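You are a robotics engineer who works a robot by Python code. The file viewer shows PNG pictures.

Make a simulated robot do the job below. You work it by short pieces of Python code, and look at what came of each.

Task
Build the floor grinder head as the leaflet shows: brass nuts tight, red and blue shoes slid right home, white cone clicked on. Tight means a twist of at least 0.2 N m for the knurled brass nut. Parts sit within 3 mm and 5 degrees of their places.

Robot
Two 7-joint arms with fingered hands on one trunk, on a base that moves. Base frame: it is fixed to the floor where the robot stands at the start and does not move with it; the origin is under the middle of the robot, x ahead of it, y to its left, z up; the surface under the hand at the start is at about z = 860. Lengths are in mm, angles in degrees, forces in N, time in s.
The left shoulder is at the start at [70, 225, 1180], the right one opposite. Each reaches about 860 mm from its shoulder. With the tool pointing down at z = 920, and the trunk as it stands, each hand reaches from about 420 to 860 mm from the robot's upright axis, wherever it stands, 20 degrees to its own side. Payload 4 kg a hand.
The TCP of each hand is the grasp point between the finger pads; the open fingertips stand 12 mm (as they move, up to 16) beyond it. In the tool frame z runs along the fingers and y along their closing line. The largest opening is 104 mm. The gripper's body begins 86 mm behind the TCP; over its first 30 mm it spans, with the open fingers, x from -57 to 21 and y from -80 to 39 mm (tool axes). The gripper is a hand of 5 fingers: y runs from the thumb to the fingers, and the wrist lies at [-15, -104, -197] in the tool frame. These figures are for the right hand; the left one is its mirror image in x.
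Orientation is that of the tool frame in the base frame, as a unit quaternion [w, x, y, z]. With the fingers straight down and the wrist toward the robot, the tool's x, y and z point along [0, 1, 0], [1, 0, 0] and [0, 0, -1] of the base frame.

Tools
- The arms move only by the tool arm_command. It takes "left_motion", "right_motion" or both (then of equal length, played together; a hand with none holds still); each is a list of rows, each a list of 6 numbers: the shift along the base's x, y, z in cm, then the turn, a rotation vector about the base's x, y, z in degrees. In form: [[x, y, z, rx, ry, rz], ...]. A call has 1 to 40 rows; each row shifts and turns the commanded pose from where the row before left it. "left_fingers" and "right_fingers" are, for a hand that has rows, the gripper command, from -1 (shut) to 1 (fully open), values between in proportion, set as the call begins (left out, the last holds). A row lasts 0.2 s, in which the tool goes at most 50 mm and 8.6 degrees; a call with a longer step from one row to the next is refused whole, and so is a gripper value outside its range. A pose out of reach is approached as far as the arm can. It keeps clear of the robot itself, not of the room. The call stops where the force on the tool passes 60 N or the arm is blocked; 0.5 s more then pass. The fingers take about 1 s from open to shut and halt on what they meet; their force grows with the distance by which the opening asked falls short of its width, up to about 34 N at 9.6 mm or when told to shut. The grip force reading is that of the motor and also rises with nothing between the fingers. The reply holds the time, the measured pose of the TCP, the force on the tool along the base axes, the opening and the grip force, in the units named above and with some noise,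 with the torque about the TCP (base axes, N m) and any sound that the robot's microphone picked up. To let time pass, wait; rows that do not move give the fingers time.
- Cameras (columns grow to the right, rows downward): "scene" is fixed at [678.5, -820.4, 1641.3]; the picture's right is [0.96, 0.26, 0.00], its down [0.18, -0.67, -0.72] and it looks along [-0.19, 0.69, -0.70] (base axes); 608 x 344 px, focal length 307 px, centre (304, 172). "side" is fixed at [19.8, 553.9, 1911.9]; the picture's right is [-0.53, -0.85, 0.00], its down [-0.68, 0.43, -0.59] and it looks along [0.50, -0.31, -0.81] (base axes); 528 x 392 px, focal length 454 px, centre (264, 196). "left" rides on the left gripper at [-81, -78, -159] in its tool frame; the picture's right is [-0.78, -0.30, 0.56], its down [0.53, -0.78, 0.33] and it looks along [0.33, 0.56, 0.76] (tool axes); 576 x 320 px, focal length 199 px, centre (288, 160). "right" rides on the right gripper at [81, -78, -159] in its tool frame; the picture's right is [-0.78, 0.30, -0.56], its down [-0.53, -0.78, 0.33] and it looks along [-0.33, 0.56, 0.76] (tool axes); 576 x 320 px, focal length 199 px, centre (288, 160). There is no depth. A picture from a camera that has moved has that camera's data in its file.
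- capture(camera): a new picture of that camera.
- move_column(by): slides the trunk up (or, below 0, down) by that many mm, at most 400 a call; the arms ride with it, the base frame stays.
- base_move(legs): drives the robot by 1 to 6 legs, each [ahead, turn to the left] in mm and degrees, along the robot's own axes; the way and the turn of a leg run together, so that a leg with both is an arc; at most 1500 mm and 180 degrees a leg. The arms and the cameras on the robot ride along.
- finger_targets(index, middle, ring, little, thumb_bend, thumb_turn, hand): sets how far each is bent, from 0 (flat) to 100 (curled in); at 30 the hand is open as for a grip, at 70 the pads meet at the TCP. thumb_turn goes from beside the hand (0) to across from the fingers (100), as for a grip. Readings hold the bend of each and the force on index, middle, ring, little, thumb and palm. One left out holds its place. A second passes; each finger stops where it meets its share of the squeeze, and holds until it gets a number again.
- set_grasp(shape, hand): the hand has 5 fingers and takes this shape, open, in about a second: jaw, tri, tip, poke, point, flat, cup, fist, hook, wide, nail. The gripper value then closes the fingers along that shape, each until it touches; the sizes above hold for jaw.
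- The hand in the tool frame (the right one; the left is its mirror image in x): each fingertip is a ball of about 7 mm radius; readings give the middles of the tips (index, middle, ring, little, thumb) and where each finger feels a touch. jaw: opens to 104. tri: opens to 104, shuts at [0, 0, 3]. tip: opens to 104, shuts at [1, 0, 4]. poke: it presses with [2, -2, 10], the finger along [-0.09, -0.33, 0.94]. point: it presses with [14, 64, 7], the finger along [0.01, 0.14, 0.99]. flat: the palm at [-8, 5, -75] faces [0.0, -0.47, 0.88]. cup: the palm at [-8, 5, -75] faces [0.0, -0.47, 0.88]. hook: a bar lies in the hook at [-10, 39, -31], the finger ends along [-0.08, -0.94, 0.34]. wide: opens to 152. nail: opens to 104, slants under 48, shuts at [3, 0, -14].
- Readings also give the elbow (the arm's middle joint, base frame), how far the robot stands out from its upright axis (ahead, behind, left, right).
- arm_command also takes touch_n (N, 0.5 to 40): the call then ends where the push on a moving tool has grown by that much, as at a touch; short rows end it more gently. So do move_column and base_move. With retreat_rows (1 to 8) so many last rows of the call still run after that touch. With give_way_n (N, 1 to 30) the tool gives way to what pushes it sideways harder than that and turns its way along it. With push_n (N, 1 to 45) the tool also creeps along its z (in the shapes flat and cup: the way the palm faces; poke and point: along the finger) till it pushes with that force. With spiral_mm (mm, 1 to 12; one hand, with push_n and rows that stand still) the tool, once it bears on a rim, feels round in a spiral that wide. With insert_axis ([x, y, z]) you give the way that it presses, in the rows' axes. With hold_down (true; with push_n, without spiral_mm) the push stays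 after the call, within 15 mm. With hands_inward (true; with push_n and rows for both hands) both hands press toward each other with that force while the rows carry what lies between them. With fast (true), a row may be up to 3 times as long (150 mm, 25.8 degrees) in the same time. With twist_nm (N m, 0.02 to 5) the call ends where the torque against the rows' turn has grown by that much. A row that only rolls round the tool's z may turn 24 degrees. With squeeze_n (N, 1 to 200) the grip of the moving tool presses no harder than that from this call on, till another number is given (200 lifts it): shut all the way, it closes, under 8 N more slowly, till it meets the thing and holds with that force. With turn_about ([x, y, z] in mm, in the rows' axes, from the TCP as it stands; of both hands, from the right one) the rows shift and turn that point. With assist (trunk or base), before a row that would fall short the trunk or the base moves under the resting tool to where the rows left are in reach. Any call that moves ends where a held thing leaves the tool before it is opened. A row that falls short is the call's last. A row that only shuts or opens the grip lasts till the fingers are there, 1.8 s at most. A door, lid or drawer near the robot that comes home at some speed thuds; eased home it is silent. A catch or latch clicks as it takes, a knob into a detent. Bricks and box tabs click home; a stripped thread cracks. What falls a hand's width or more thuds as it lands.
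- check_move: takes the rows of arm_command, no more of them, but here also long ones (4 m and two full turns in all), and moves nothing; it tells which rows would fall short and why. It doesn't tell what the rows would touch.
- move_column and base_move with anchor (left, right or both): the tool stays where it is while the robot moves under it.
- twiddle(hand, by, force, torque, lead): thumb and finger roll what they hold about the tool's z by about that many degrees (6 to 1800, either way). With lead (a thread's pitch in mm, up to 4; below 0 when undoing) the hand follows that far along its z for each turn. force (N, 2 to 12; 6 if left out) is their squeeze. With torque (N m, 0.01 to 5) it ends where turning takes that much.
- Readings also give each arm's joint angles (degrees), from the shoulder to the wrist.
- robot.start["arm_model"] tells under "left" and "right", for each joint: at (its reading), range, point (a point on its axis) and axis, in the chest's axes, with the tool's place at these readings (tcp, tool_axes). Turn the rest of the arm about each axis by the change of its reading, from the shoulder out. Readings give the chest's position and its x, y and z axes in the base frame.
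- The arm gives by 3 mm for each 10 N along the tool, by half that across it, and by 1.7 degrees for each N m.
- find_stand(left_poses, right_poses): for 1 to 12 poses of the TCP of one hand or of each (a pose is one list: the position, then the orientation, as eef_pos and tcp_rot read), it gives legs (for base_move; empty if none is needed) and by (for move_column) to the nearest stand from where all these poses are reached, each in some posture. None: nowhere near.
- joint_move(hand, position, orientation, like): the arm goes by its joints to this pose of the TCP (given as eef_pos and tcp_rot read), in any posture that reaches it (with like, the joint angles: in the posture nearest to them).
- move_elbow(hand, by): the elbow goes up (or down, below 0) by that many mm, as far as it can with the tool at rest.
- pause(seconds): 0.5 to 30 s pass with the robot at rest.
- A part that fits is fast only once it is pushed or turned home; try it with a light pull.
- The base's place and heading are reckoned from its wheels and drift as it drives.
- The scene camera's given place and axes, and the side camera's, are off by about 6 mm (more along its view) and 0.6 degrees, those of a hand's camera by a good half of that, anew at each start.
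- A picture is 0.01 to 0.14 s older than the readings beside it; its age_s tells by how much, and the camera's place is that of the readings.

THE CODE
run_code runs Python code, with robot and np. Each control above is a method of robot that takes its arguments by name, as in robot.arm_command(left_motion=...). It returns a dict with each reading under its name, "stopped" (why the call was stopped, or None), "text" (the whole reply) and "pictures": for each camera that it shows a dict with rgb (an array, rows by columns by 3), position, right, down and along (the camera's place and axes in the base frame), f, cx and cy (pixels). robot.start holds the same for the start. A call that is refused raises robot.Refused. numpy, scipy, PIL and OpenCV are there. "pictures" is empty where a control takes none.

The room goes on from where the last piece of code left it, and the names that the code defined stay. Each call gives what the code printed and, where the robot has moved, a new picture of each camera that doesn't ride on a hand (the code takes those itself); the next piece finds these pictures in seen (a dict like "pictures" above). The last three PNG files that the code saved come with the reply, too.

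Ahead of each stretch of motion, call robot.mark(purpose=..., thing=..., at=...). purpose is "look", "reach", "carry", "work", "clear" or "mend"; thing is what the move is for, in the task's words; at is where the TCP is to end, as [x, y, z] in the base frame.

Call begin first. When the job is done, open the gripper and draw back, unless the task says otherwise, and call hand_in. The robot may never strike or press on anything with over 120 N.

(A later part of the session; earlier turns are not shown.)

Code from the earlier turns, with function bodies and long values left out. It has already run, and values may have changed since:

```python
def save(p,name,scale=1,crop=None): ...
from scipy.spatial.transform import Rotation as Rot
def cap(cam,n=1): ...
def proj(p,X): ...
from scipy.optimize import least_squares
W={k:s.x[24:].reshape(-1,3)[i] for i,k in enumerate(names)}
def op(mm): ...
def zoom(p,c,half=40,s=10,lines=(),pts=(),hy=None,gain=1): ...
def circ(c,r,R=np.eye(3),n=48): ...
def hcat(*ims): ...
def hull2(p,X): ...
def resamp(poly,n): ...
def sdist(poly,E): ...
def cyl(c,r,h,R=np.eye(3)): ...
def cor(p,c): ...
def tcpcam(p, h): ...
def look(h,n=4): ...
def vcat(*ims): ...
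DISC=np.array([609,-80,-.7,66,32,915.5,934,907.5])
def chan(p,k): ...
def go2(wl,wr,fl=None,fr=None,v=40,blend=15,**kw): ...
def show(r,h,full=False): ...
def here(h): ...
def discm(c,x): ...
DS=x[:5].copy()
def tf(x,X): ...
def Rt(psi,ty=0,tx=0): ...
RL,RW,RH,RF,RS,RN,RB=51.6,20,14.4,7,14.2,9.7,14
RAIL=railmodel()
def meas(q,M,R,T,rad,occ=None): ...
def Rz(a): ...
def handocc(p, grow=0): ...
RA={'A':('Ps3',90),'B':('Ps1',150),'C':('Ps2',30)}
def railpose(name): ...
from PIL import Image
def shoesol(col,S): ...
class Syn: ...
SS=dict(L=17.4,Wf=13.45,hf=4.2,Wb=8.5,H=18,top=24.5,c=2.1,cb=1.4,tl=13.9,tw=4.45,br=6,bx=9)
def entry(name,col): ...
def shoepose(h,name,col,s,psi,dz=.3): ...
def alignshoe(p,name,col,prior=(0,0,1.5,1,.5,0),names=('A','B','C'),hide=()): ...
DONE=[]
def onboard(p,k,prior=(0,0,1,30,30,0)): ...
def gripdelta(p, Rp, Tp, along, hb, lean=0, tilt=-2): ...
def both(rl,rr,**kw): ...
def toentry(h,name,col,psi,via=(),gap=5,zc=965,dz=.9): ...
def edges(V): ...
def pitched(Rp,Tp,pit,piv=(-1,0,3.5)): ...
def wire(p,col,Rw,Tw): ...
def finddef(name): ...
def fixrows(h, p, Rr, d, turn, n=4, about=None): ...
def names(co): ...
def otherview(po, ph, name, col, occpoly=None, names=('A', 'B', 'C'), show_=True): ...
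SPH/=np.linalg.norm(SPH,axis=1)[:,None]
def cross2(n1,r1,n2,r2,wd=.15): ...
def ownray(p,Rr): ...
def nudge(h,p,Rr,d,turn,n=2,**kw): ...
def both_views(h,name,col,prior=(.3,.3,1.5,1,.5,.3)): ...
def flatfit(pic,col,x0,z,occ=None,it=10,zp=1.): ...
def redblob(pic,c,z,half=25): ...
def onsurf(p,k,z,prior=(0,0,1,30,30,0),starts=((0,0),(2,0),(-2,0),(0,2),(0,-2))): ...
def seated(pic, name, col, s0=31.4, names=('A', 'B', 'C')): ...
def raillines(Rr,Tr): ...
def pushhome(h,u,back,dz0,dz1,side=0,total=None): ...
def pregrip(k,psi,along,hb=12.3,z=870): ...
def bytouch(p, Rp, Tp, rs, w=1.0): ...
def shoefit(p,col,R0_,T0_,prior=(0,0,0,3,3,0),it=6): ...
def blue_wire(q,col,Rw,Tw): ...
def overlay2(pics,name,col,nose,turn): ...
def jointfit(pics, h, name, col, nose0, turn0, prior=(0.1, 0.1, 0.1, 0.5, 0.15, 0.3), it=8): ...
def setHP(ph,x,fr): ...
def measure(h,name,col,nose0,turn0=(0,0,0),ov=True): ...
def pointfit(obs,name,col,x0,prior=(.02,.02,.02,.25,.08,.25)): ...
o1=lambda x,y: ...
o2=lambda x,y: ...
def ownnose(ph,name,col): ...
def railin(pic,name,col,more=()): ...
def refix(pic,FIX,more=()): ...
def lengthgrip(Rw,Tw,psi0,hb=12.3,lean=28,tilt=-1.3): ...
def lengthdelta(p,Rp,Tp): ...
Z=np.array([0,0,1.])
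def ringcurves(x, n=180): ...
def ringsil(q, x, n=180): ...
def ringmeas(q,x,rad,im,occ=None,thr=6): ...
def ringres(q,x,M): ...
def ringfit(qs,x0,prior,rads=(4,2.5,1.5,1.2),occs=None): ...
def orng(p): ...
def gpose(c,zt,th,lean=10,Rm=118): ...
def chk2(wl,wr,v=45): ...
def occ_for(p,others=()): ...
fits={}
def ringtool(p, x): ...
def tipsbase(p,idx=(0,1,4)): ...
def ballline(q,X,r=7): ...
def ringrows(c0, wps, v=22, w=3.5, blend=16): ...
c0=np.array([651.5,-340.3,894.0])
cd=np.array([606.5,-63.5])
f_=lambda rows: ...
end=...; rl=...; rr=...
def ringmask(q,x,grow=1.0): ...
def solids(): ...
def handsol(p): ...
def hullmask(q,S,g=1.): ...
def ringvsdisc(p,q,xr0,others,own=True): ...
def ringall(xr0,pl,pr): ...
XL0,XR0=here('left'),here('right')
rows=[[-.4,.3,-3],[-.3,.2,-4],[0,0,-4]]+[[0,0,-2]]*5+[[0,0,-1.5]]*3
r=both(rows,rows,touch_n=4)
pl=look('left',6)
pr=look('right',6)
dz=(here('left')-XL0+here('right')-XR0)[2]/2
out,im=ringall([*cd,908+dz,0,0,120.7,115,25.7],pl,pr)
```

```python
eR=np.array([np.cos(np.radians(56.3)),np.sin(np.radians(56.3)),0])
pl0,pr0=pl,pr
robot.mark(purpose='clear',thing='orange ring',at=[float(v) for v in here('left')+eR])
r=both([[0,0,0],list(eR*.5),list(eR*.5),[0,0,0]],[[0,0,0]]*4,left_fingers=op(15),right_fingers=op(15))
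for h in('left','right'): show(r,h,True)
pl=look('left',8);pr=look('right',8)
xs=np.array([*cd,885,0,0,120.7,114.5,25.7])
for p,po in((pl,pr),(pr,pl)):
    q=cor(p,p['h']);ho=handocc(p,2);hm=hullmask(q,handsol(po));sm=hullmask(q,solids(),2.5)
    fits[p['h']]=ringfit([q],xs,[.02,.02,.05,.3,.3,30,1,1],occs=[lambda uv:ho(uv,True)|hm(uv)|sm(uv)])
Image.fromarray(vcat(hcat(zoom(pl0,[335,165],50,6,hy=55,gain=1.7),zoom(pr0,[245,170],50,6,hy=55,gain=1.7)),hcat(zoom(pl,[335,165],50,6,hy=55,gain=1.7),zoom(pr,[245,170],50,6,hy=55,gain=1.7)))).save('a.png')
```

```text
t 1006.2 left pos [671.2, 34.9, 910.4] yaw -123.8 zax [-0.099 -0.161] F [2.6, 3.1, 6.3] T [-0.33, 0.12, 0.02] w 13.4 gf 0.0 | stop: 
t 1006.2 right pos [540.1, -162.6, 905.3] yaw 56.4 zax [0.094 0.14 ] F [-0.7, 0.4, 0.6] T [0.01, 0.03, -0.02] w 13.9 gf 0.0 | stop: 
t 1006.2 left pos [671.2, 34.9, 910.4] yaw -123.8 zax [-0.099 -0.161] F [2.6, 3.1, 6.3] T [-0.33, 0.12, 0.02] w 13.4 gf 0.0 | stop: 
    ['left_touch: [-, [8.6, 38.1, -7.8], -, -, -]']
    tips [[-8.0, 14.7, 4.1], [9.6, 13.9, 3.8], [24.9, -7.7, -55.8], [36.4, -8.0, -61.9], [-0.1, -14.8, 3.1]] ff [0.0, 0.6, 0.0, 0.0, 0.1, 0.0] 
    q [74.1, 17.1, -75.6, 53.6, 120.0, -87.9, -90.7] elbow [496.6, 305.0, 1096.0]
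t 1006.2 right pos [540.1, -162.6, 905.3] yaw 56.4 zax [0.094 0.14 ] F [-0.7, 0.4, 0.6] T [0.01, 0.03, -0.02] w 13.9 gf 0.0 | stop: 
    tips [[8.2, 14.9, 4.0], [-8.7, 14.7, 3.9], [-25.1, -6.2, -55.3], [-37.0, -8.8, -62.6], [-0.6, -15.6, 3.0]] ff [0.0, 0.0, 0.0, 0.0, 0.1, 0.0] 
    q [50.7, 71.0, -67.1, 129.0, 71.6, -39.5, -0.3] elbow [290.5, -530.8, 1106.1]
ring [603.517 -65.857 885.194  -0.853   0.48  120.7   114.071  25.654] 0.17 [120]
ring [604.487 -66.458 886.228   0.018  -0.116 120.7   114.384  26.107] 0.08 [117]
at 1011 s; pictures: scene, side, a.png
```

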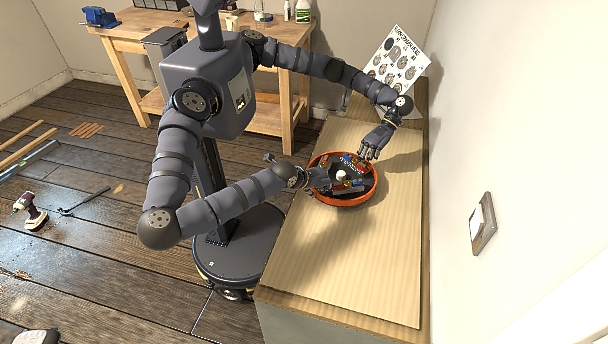

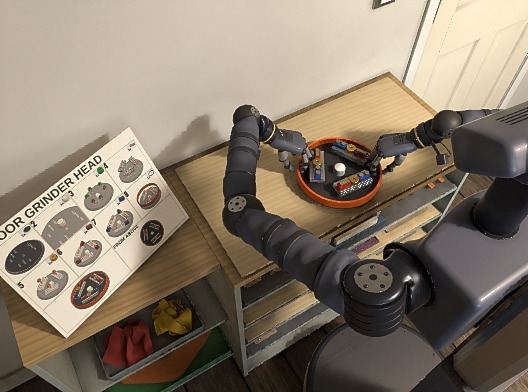

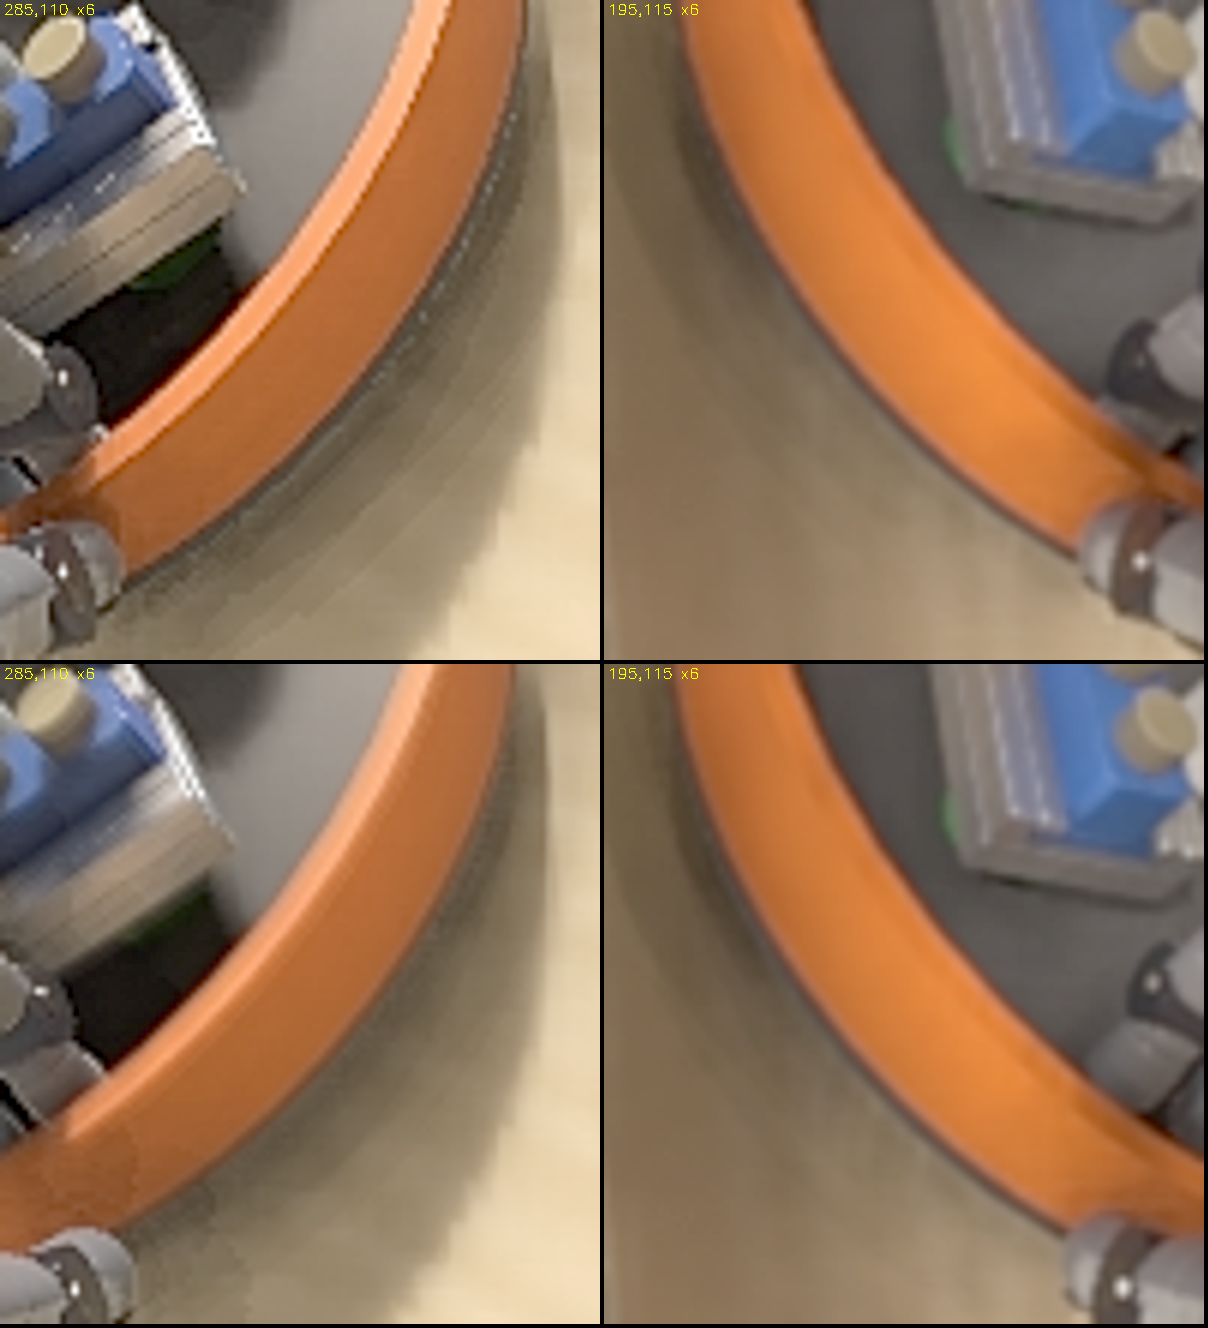

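```python
XL,XR=here('left'),here('right')
robot.mark(purpose='clear',thing='orange ring',at=[float(v) for v in XL+Z*95+eR*30])
r=go2([(XL+Z*22+eR*2,None),(XL+Z*95+eR*30,None)],[(XR+Z*22-eR*1,None),(XR+Z*95-eR*30,None)],v=20,blend=6)
pl=look('left',8);pr=look('right',8)
save(pl,'a.png',2);save(pr,'b.png',2)
pS=cap('scene',8);pD=cap('side',8)
Image.fromarray(hcat(zoom(cor(pS,'scene'),[*cd,905],45,7,hy=42,gain=1.3),zoom(cor(pD,'side'),[*cd,905],50,6,hy=48,gain=1.3))).save('c.png')
```

```text
t 1013.3 left pos [689.2, 59.2, 1000.0] yaw -123.8 zax [-0.094 -0.151] F [-0.6, 0.1, 1.1] T [0.02, -0.01, -0.03] w 13.5 gf 0.2 | stop: 
t 1013.3 right pos [523.1, -187.5, 999.5] yaw 56.4 zax [0.096 0.14 ] F [0.3, -0.6, 0.5] T [0.0, 0.03, 0.01] w 13.9 gf 0.0 | stop:
at 1013 s; pictures: scene, side, a.png, b.png, c.png
```

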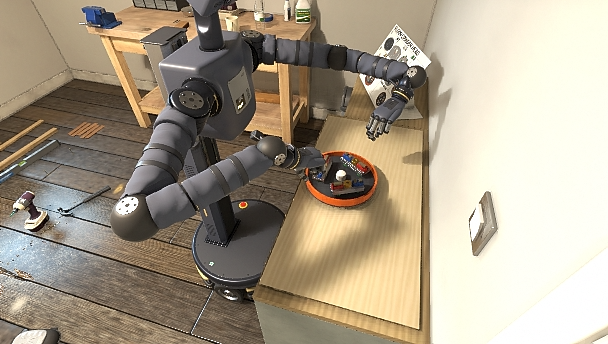

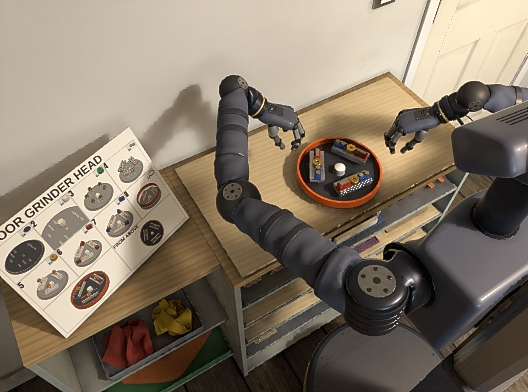

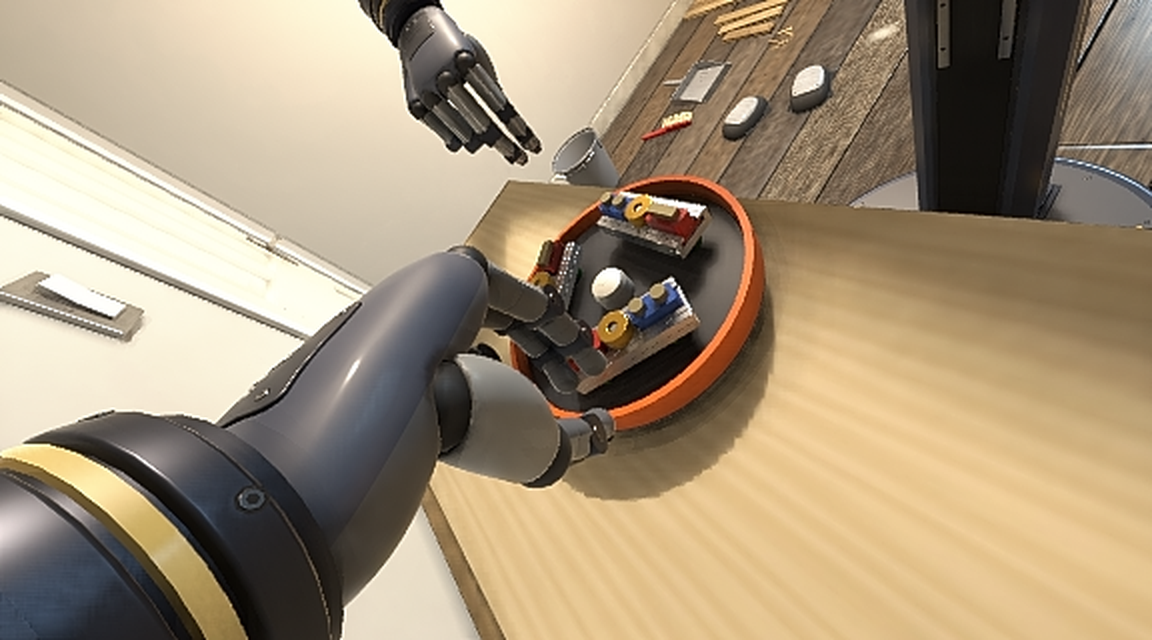

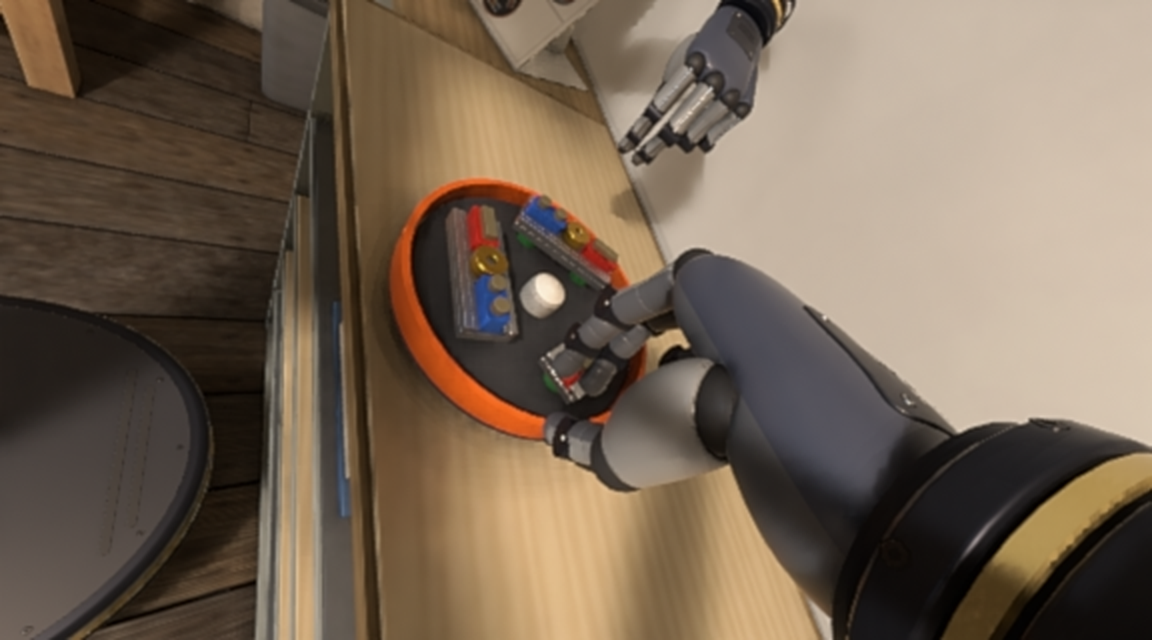

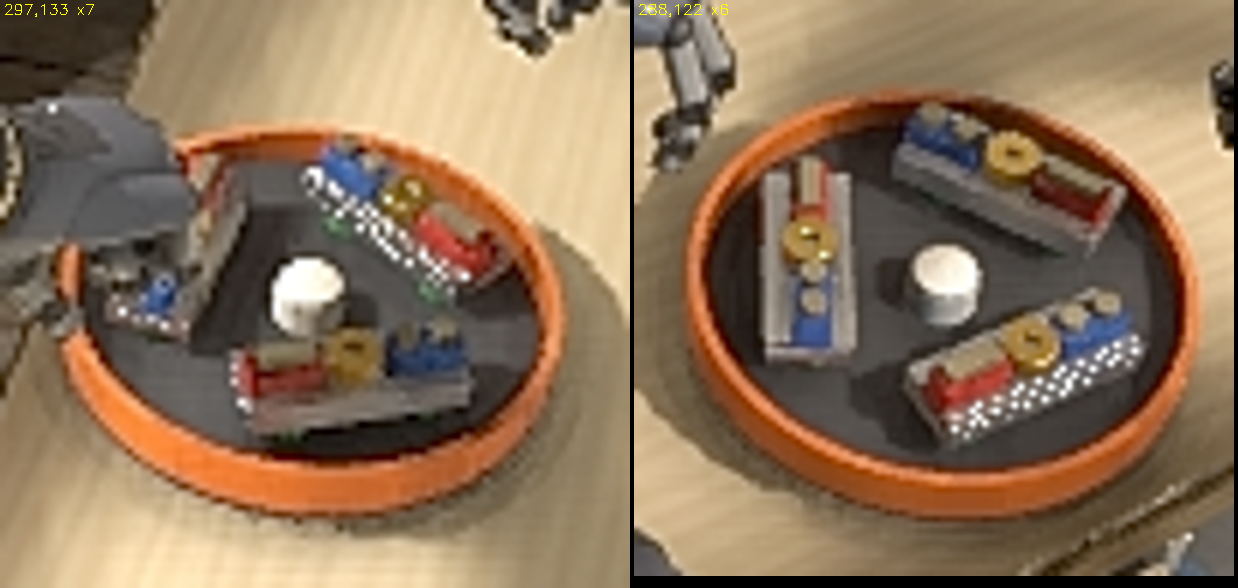

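```python
ql=cor(pl,'left');qr=cor(pr,'right');qS=cor(pS,'scene');qD=cor(pD,'side');occs=[]
for p,q,oth in((pl,ql,handsol(pr)),(pr,qr,handsol(pl)),(None,qS,handsol(pl)+handsol(pr)),(None,qD,handsol(pl)+handsol(pr))):
    ho=handocc(p,2) if p else (lambda uv,f=True:np.zeros(len(uv),bool));hm=hullmask(q,oth);sm=hullmask(q,solids(),1.5)
    occs.append(lambda uv,ho=ho,hm=hm,sm=sm:ho(uv,True)|hm(uv)|sm(uv))
xs=ringfit([ql,qr,qS,qD],[*cd,885,0,0,120.7,114.5,25.7],[.02,.02,.05,.1,.1,1,1,1],occs=occs)
for q,oc in zip((ql,qr),occs): ringfit([q],xs,[.02,.02,.05,.1,.1,30,1,1],occs=[oc])
def railsonly(p,q):
    ho=handocc(p,1);sm=hullmask(q,solids(),1.5);rm=ringmask(q,xs,1.5);occ=lambda uv:ho(uv,True)|sm(uv)|rm(uv)
    xq=ringfit([q],xs,[.05,.05,1,1,1,30,3,3],occs=[occs[0 if p['h']=='left' else 1]])
    x=np.r_[xq[:2]-DISC[:2],xq[2]-885,xq[3:5],1.2];x0=x.copy()
    def pf(x,nm):
        R,T=railpose(nm);return Rot.from_rotvec(np.radians(x[3:6])).as_matrix()@R,tf(x,T)
    for rad in(2.5,2,1.5,1.2):
        ms=[meas(q,RAIL,*pf(x,nm),rad,occ) for nm in 'ABC']
        def f(z):
            r=[]
            for nm,(i,u1,n1) in zip('ABC',ms):
                R,T=pf(z,nm)
                if len(i): r.append(((proj(q,RAIL['E'][i,:3]@R.T+T)-u1)*n1).sum(1))
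            return np.concatenate(r+[(z-x0)*np.array([1,1,1.5,5,5,.3])])
        x=least_squares(f,x,loss='cauchy',f_scale=.5).x
    print('rails',x,'vs ring',x-x0);return {nm:pf(x,nm) for nm in 'ABC'}
ims=[]
for p,q,names in((pl,ql,'AB'),(pr,qr,'AB')):
    RP=railsonly(p,q)
    for nm in names:
        L=[]
        for col in('red','blue'):
            Rr,Tr=RP[nm]
            if Rr[:,0]@entry(nm,col)[1]<0: Rr=Rr@Rz(180)
            L+=wire(q,col,Rr,Tr+Rr@[31.4,0,RF])
        ims.append(hcat(zoom(q,Tr+[0,0,12],38,8,lines=L,hy=36,gain=1.3),zoom(q,Tr+[0,0,12],38,8,hy=36,gain=1.3)))
Image.fromarray(vcat(*ims[:2])).save('a.png');Image.fromarray(vcat(*ims[2:])).save('b.png')
Image.fromarray(hcat(zoom(qD,[*cd,905],44,8,hy=40,gain=1.3),zoom(qS,[636,-125,925],24,12,hy=20,gain=1.3))).save('c.png')
```

```text
ring [603.819 -65.859 887.028   0.087   0.099 121.41  114.251  25.745] 0.38 [175, 158, 247, 309]
ring [601.538 -68.951 882.384  -0.662   0.44  121.41  114.518  27.148] 0.22 [177]
ring [603.173 -65.272 887.348   0.489   0.932 121.41  115.086  25.112] 0.39 [186]
ring [602.811 -67.14  885.708  -0.425   0.136 121.409 114.265  25.754] 0.27 [175]
rails [-5.054 -1.878 -0.385 -0.366 -0.729  1.253] vs ring [-0.     0.041 -1.093  0.059 -0.864  0.053]
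ring [603.434 -65.254 886.562  -0.021   0.417 121.409 114.623  25.727] 0.19 [169]
rails [-5.032 -0.962  1.449 -1.171  0.902  1.563] vs ring [-0.602 -0.93  -0.113 -1.15   0.485  0.363]
at 1013 s; pictures: a.png, b.png, c.png
```

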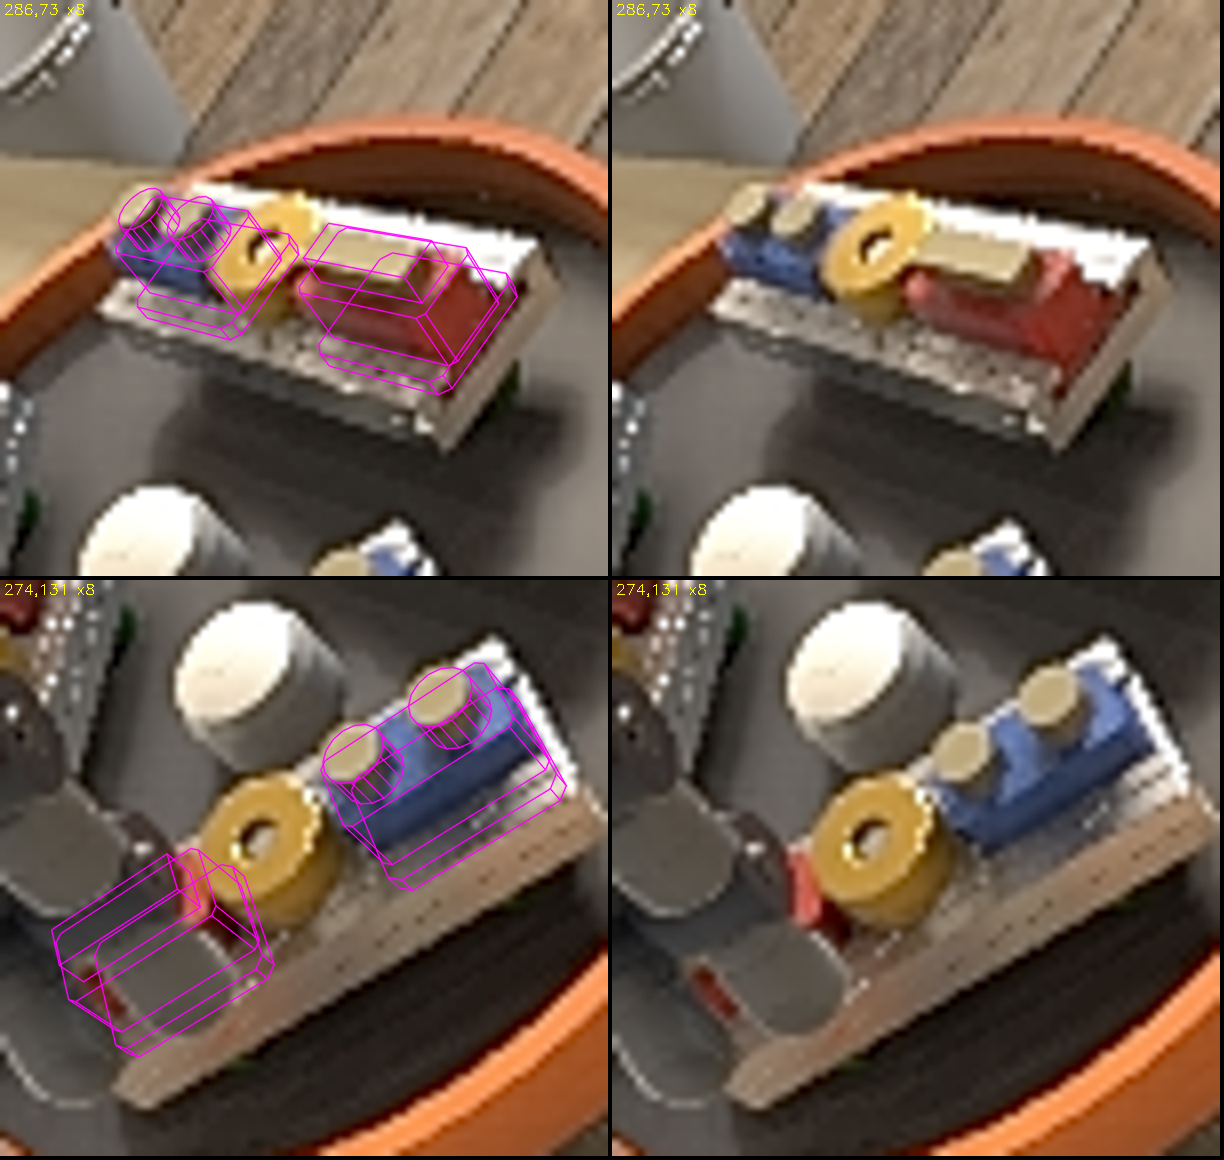

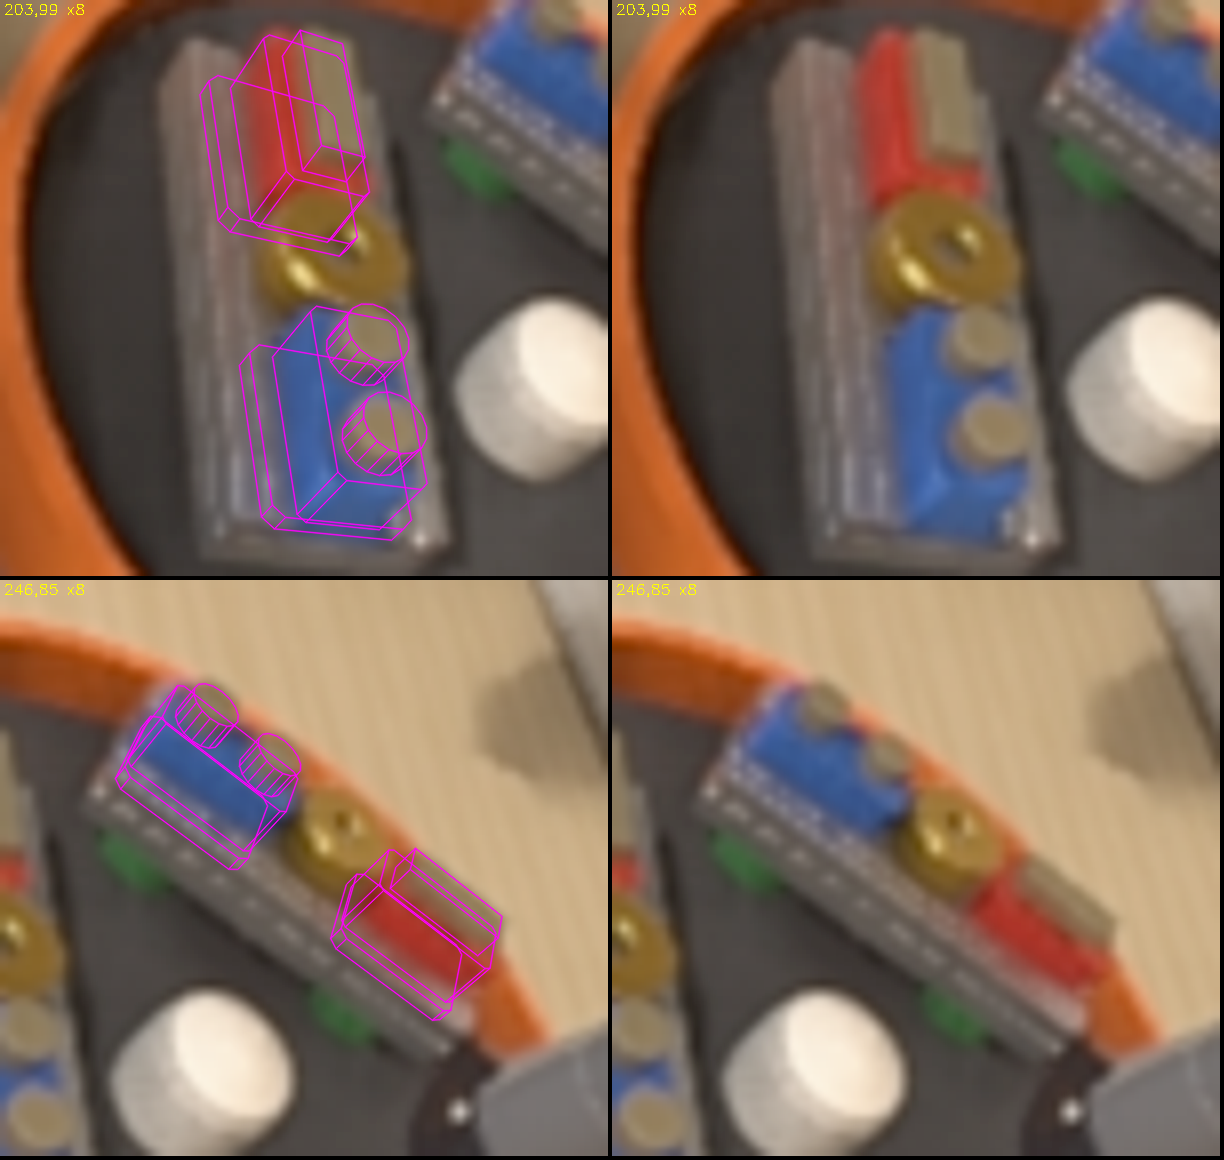

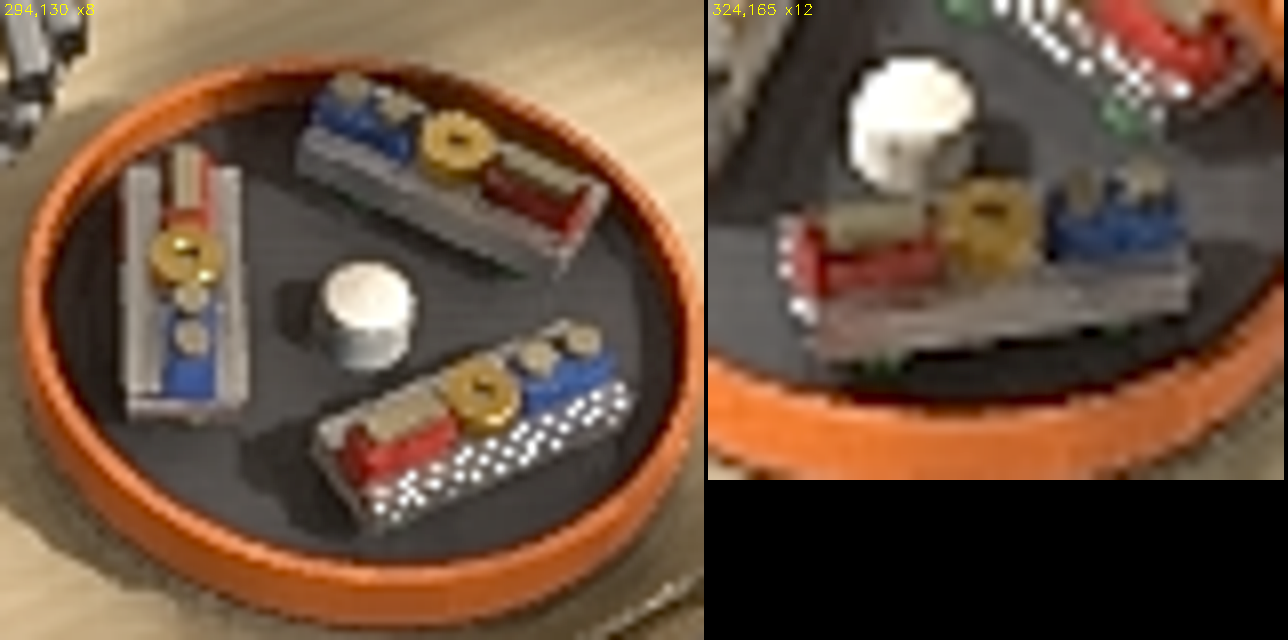

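```python
XL,XR=here('left'),here('right');tl=XL+[-35,35,55];tr=XR+[0,-50,55]
robot.mark(purpose='clear',thing='floor grinder head',at=[float(v) for v in tl])
r=go2([(tl,Rt(-110,0,-10))],[(tr,Rt(60,0,-10))],fl=1,fr=1,v=20)
pl=look('left',8);pr=look('right',8);ql=cor(pl,'left');qr=cor(pr,'right');pS=cap('scene',8);pD=cap('side',8)
save(pl,'b.png',2)
ims=[]
hmL,hmR=hullmask(ql,handsol(pr)),hullmask(qr,handsol(pl));hoL,hoR=handocc(pl,2),handocc(pr,2);smL,smR=hullmask(ql,solids(),1.5),hullmask(qr,solids(),1.5)
occs=[lambda uv:hoL(uv,True)|hmL(uv)|smL(uv),lambda uv:hoR(uv,True)|hmR(uv)|smR(uv)]
for p,q in((pl,ql),(pr,qr)):
    RP=railsonly(p,q);L=[]
    for nm in 'ABC':
        for col in('red','blue'):
            Rr,Tr=RP[nm]
            if Rr[:,0]@entry(nm,col)[1]<0: Rr=Rr@Rz(180)
            L+=wire(q,col,Rr,Tr+Rr@[31.4,0,RF])
    ims.append(hcat(zoom(q,[604,-66,920],48,7,lines=L,hy=46,gain=1.3),zoom(q,[604,-66,920],48,7,hy=46,gain=1.3)))
Image.fromarray(vcat(*ims)).save('a.png')
```

```text
t 1014.8 left pos [651.9, 93.9, 1055.6] yaw -110.2 zax [-0.061 -0.163] F [0.1, 0.0, 0.2] T [0.01, 0.01, 0.0] w 98.0 gf 0.1 | stop: 
t 1014.8 right pos [525.3, -237.5, 1053.7] yaw 59.8 zax [0.084 0.153] F [-0.7, -0.7, 0.2] T [0.0, 0.01, -0.01] w 101.6 gf 0.1 | stop: 
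ring [604.525 -66.946 886.986  -0.252  -0.293 121.41  114.334  25.682] 0.23 [219]
rails [-3.416 -1.707  0.786  0.405 -0.295  0.213] vs ring [-0.077  0.018 -1.2    0.656 -0.002 -0.987]
ring [604.316 -65.209 886.836  -0.007   0.166 121.41  114.283  25.694] 0.21 [247]
rails [-4.74  -1.727  4.421  0.019  0.102  1.249] vs ring [-1.191 -1.738  2.585  0.026 -0.064  0.049]
at 1015 s; pictures: scene, side, b.png, a.png
```

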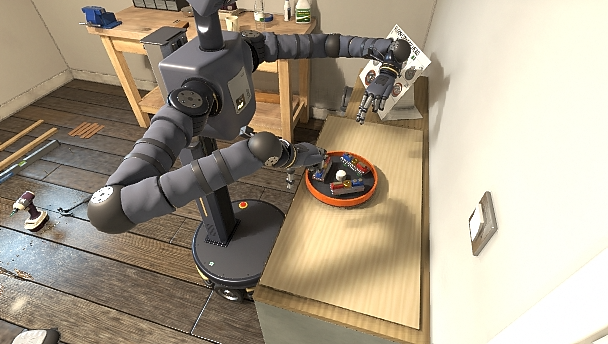

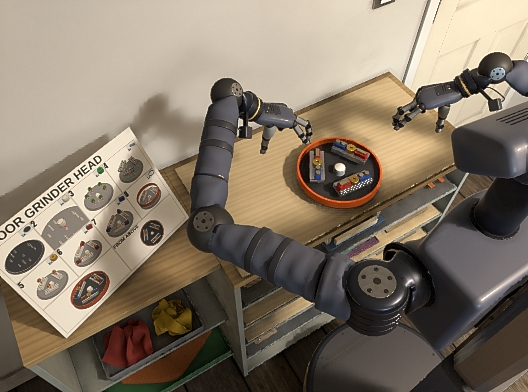

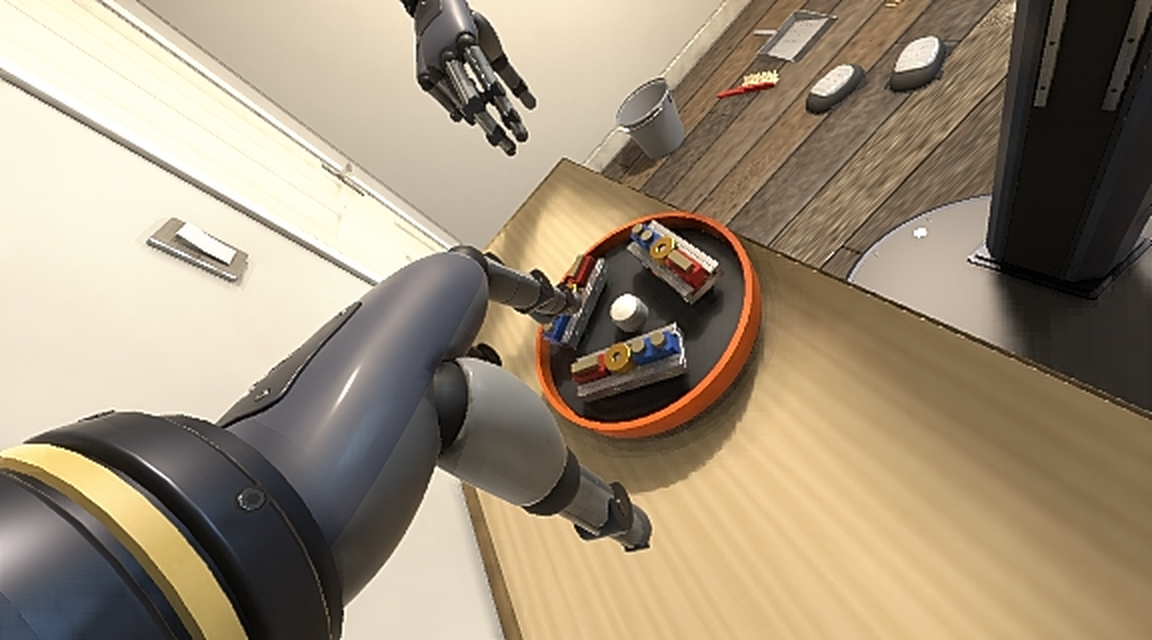

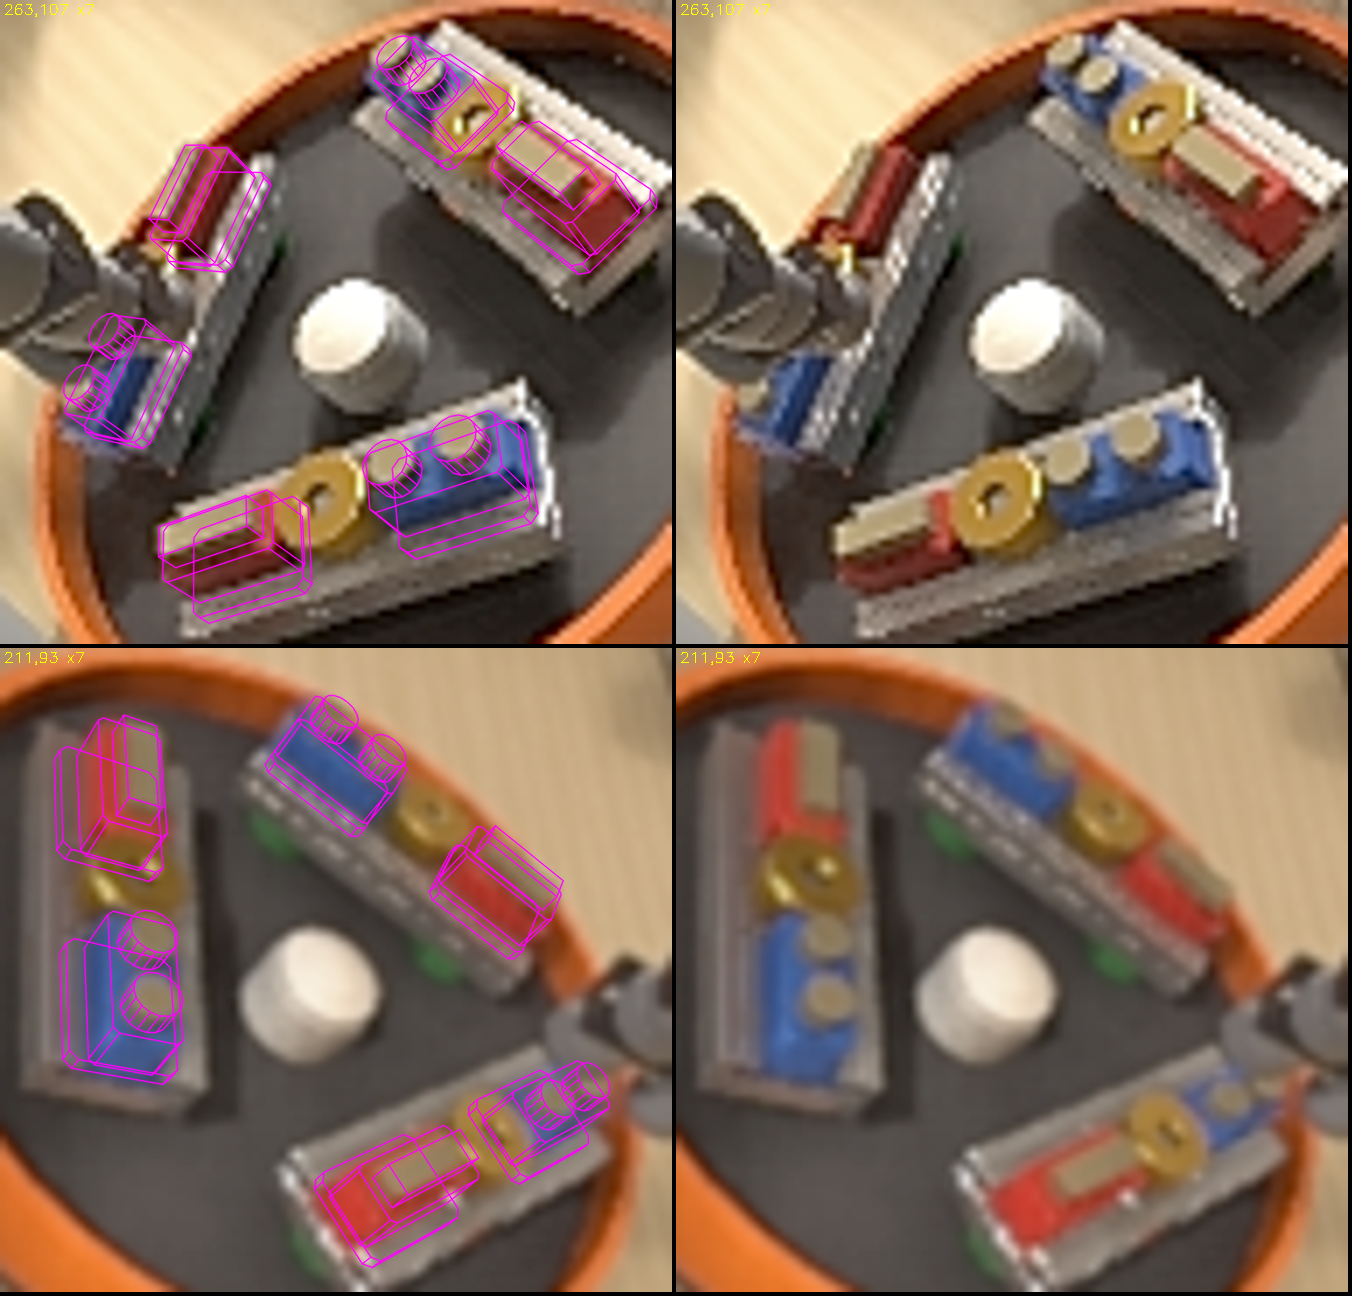

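Request:
hand_in()

```text
Handed in.
```

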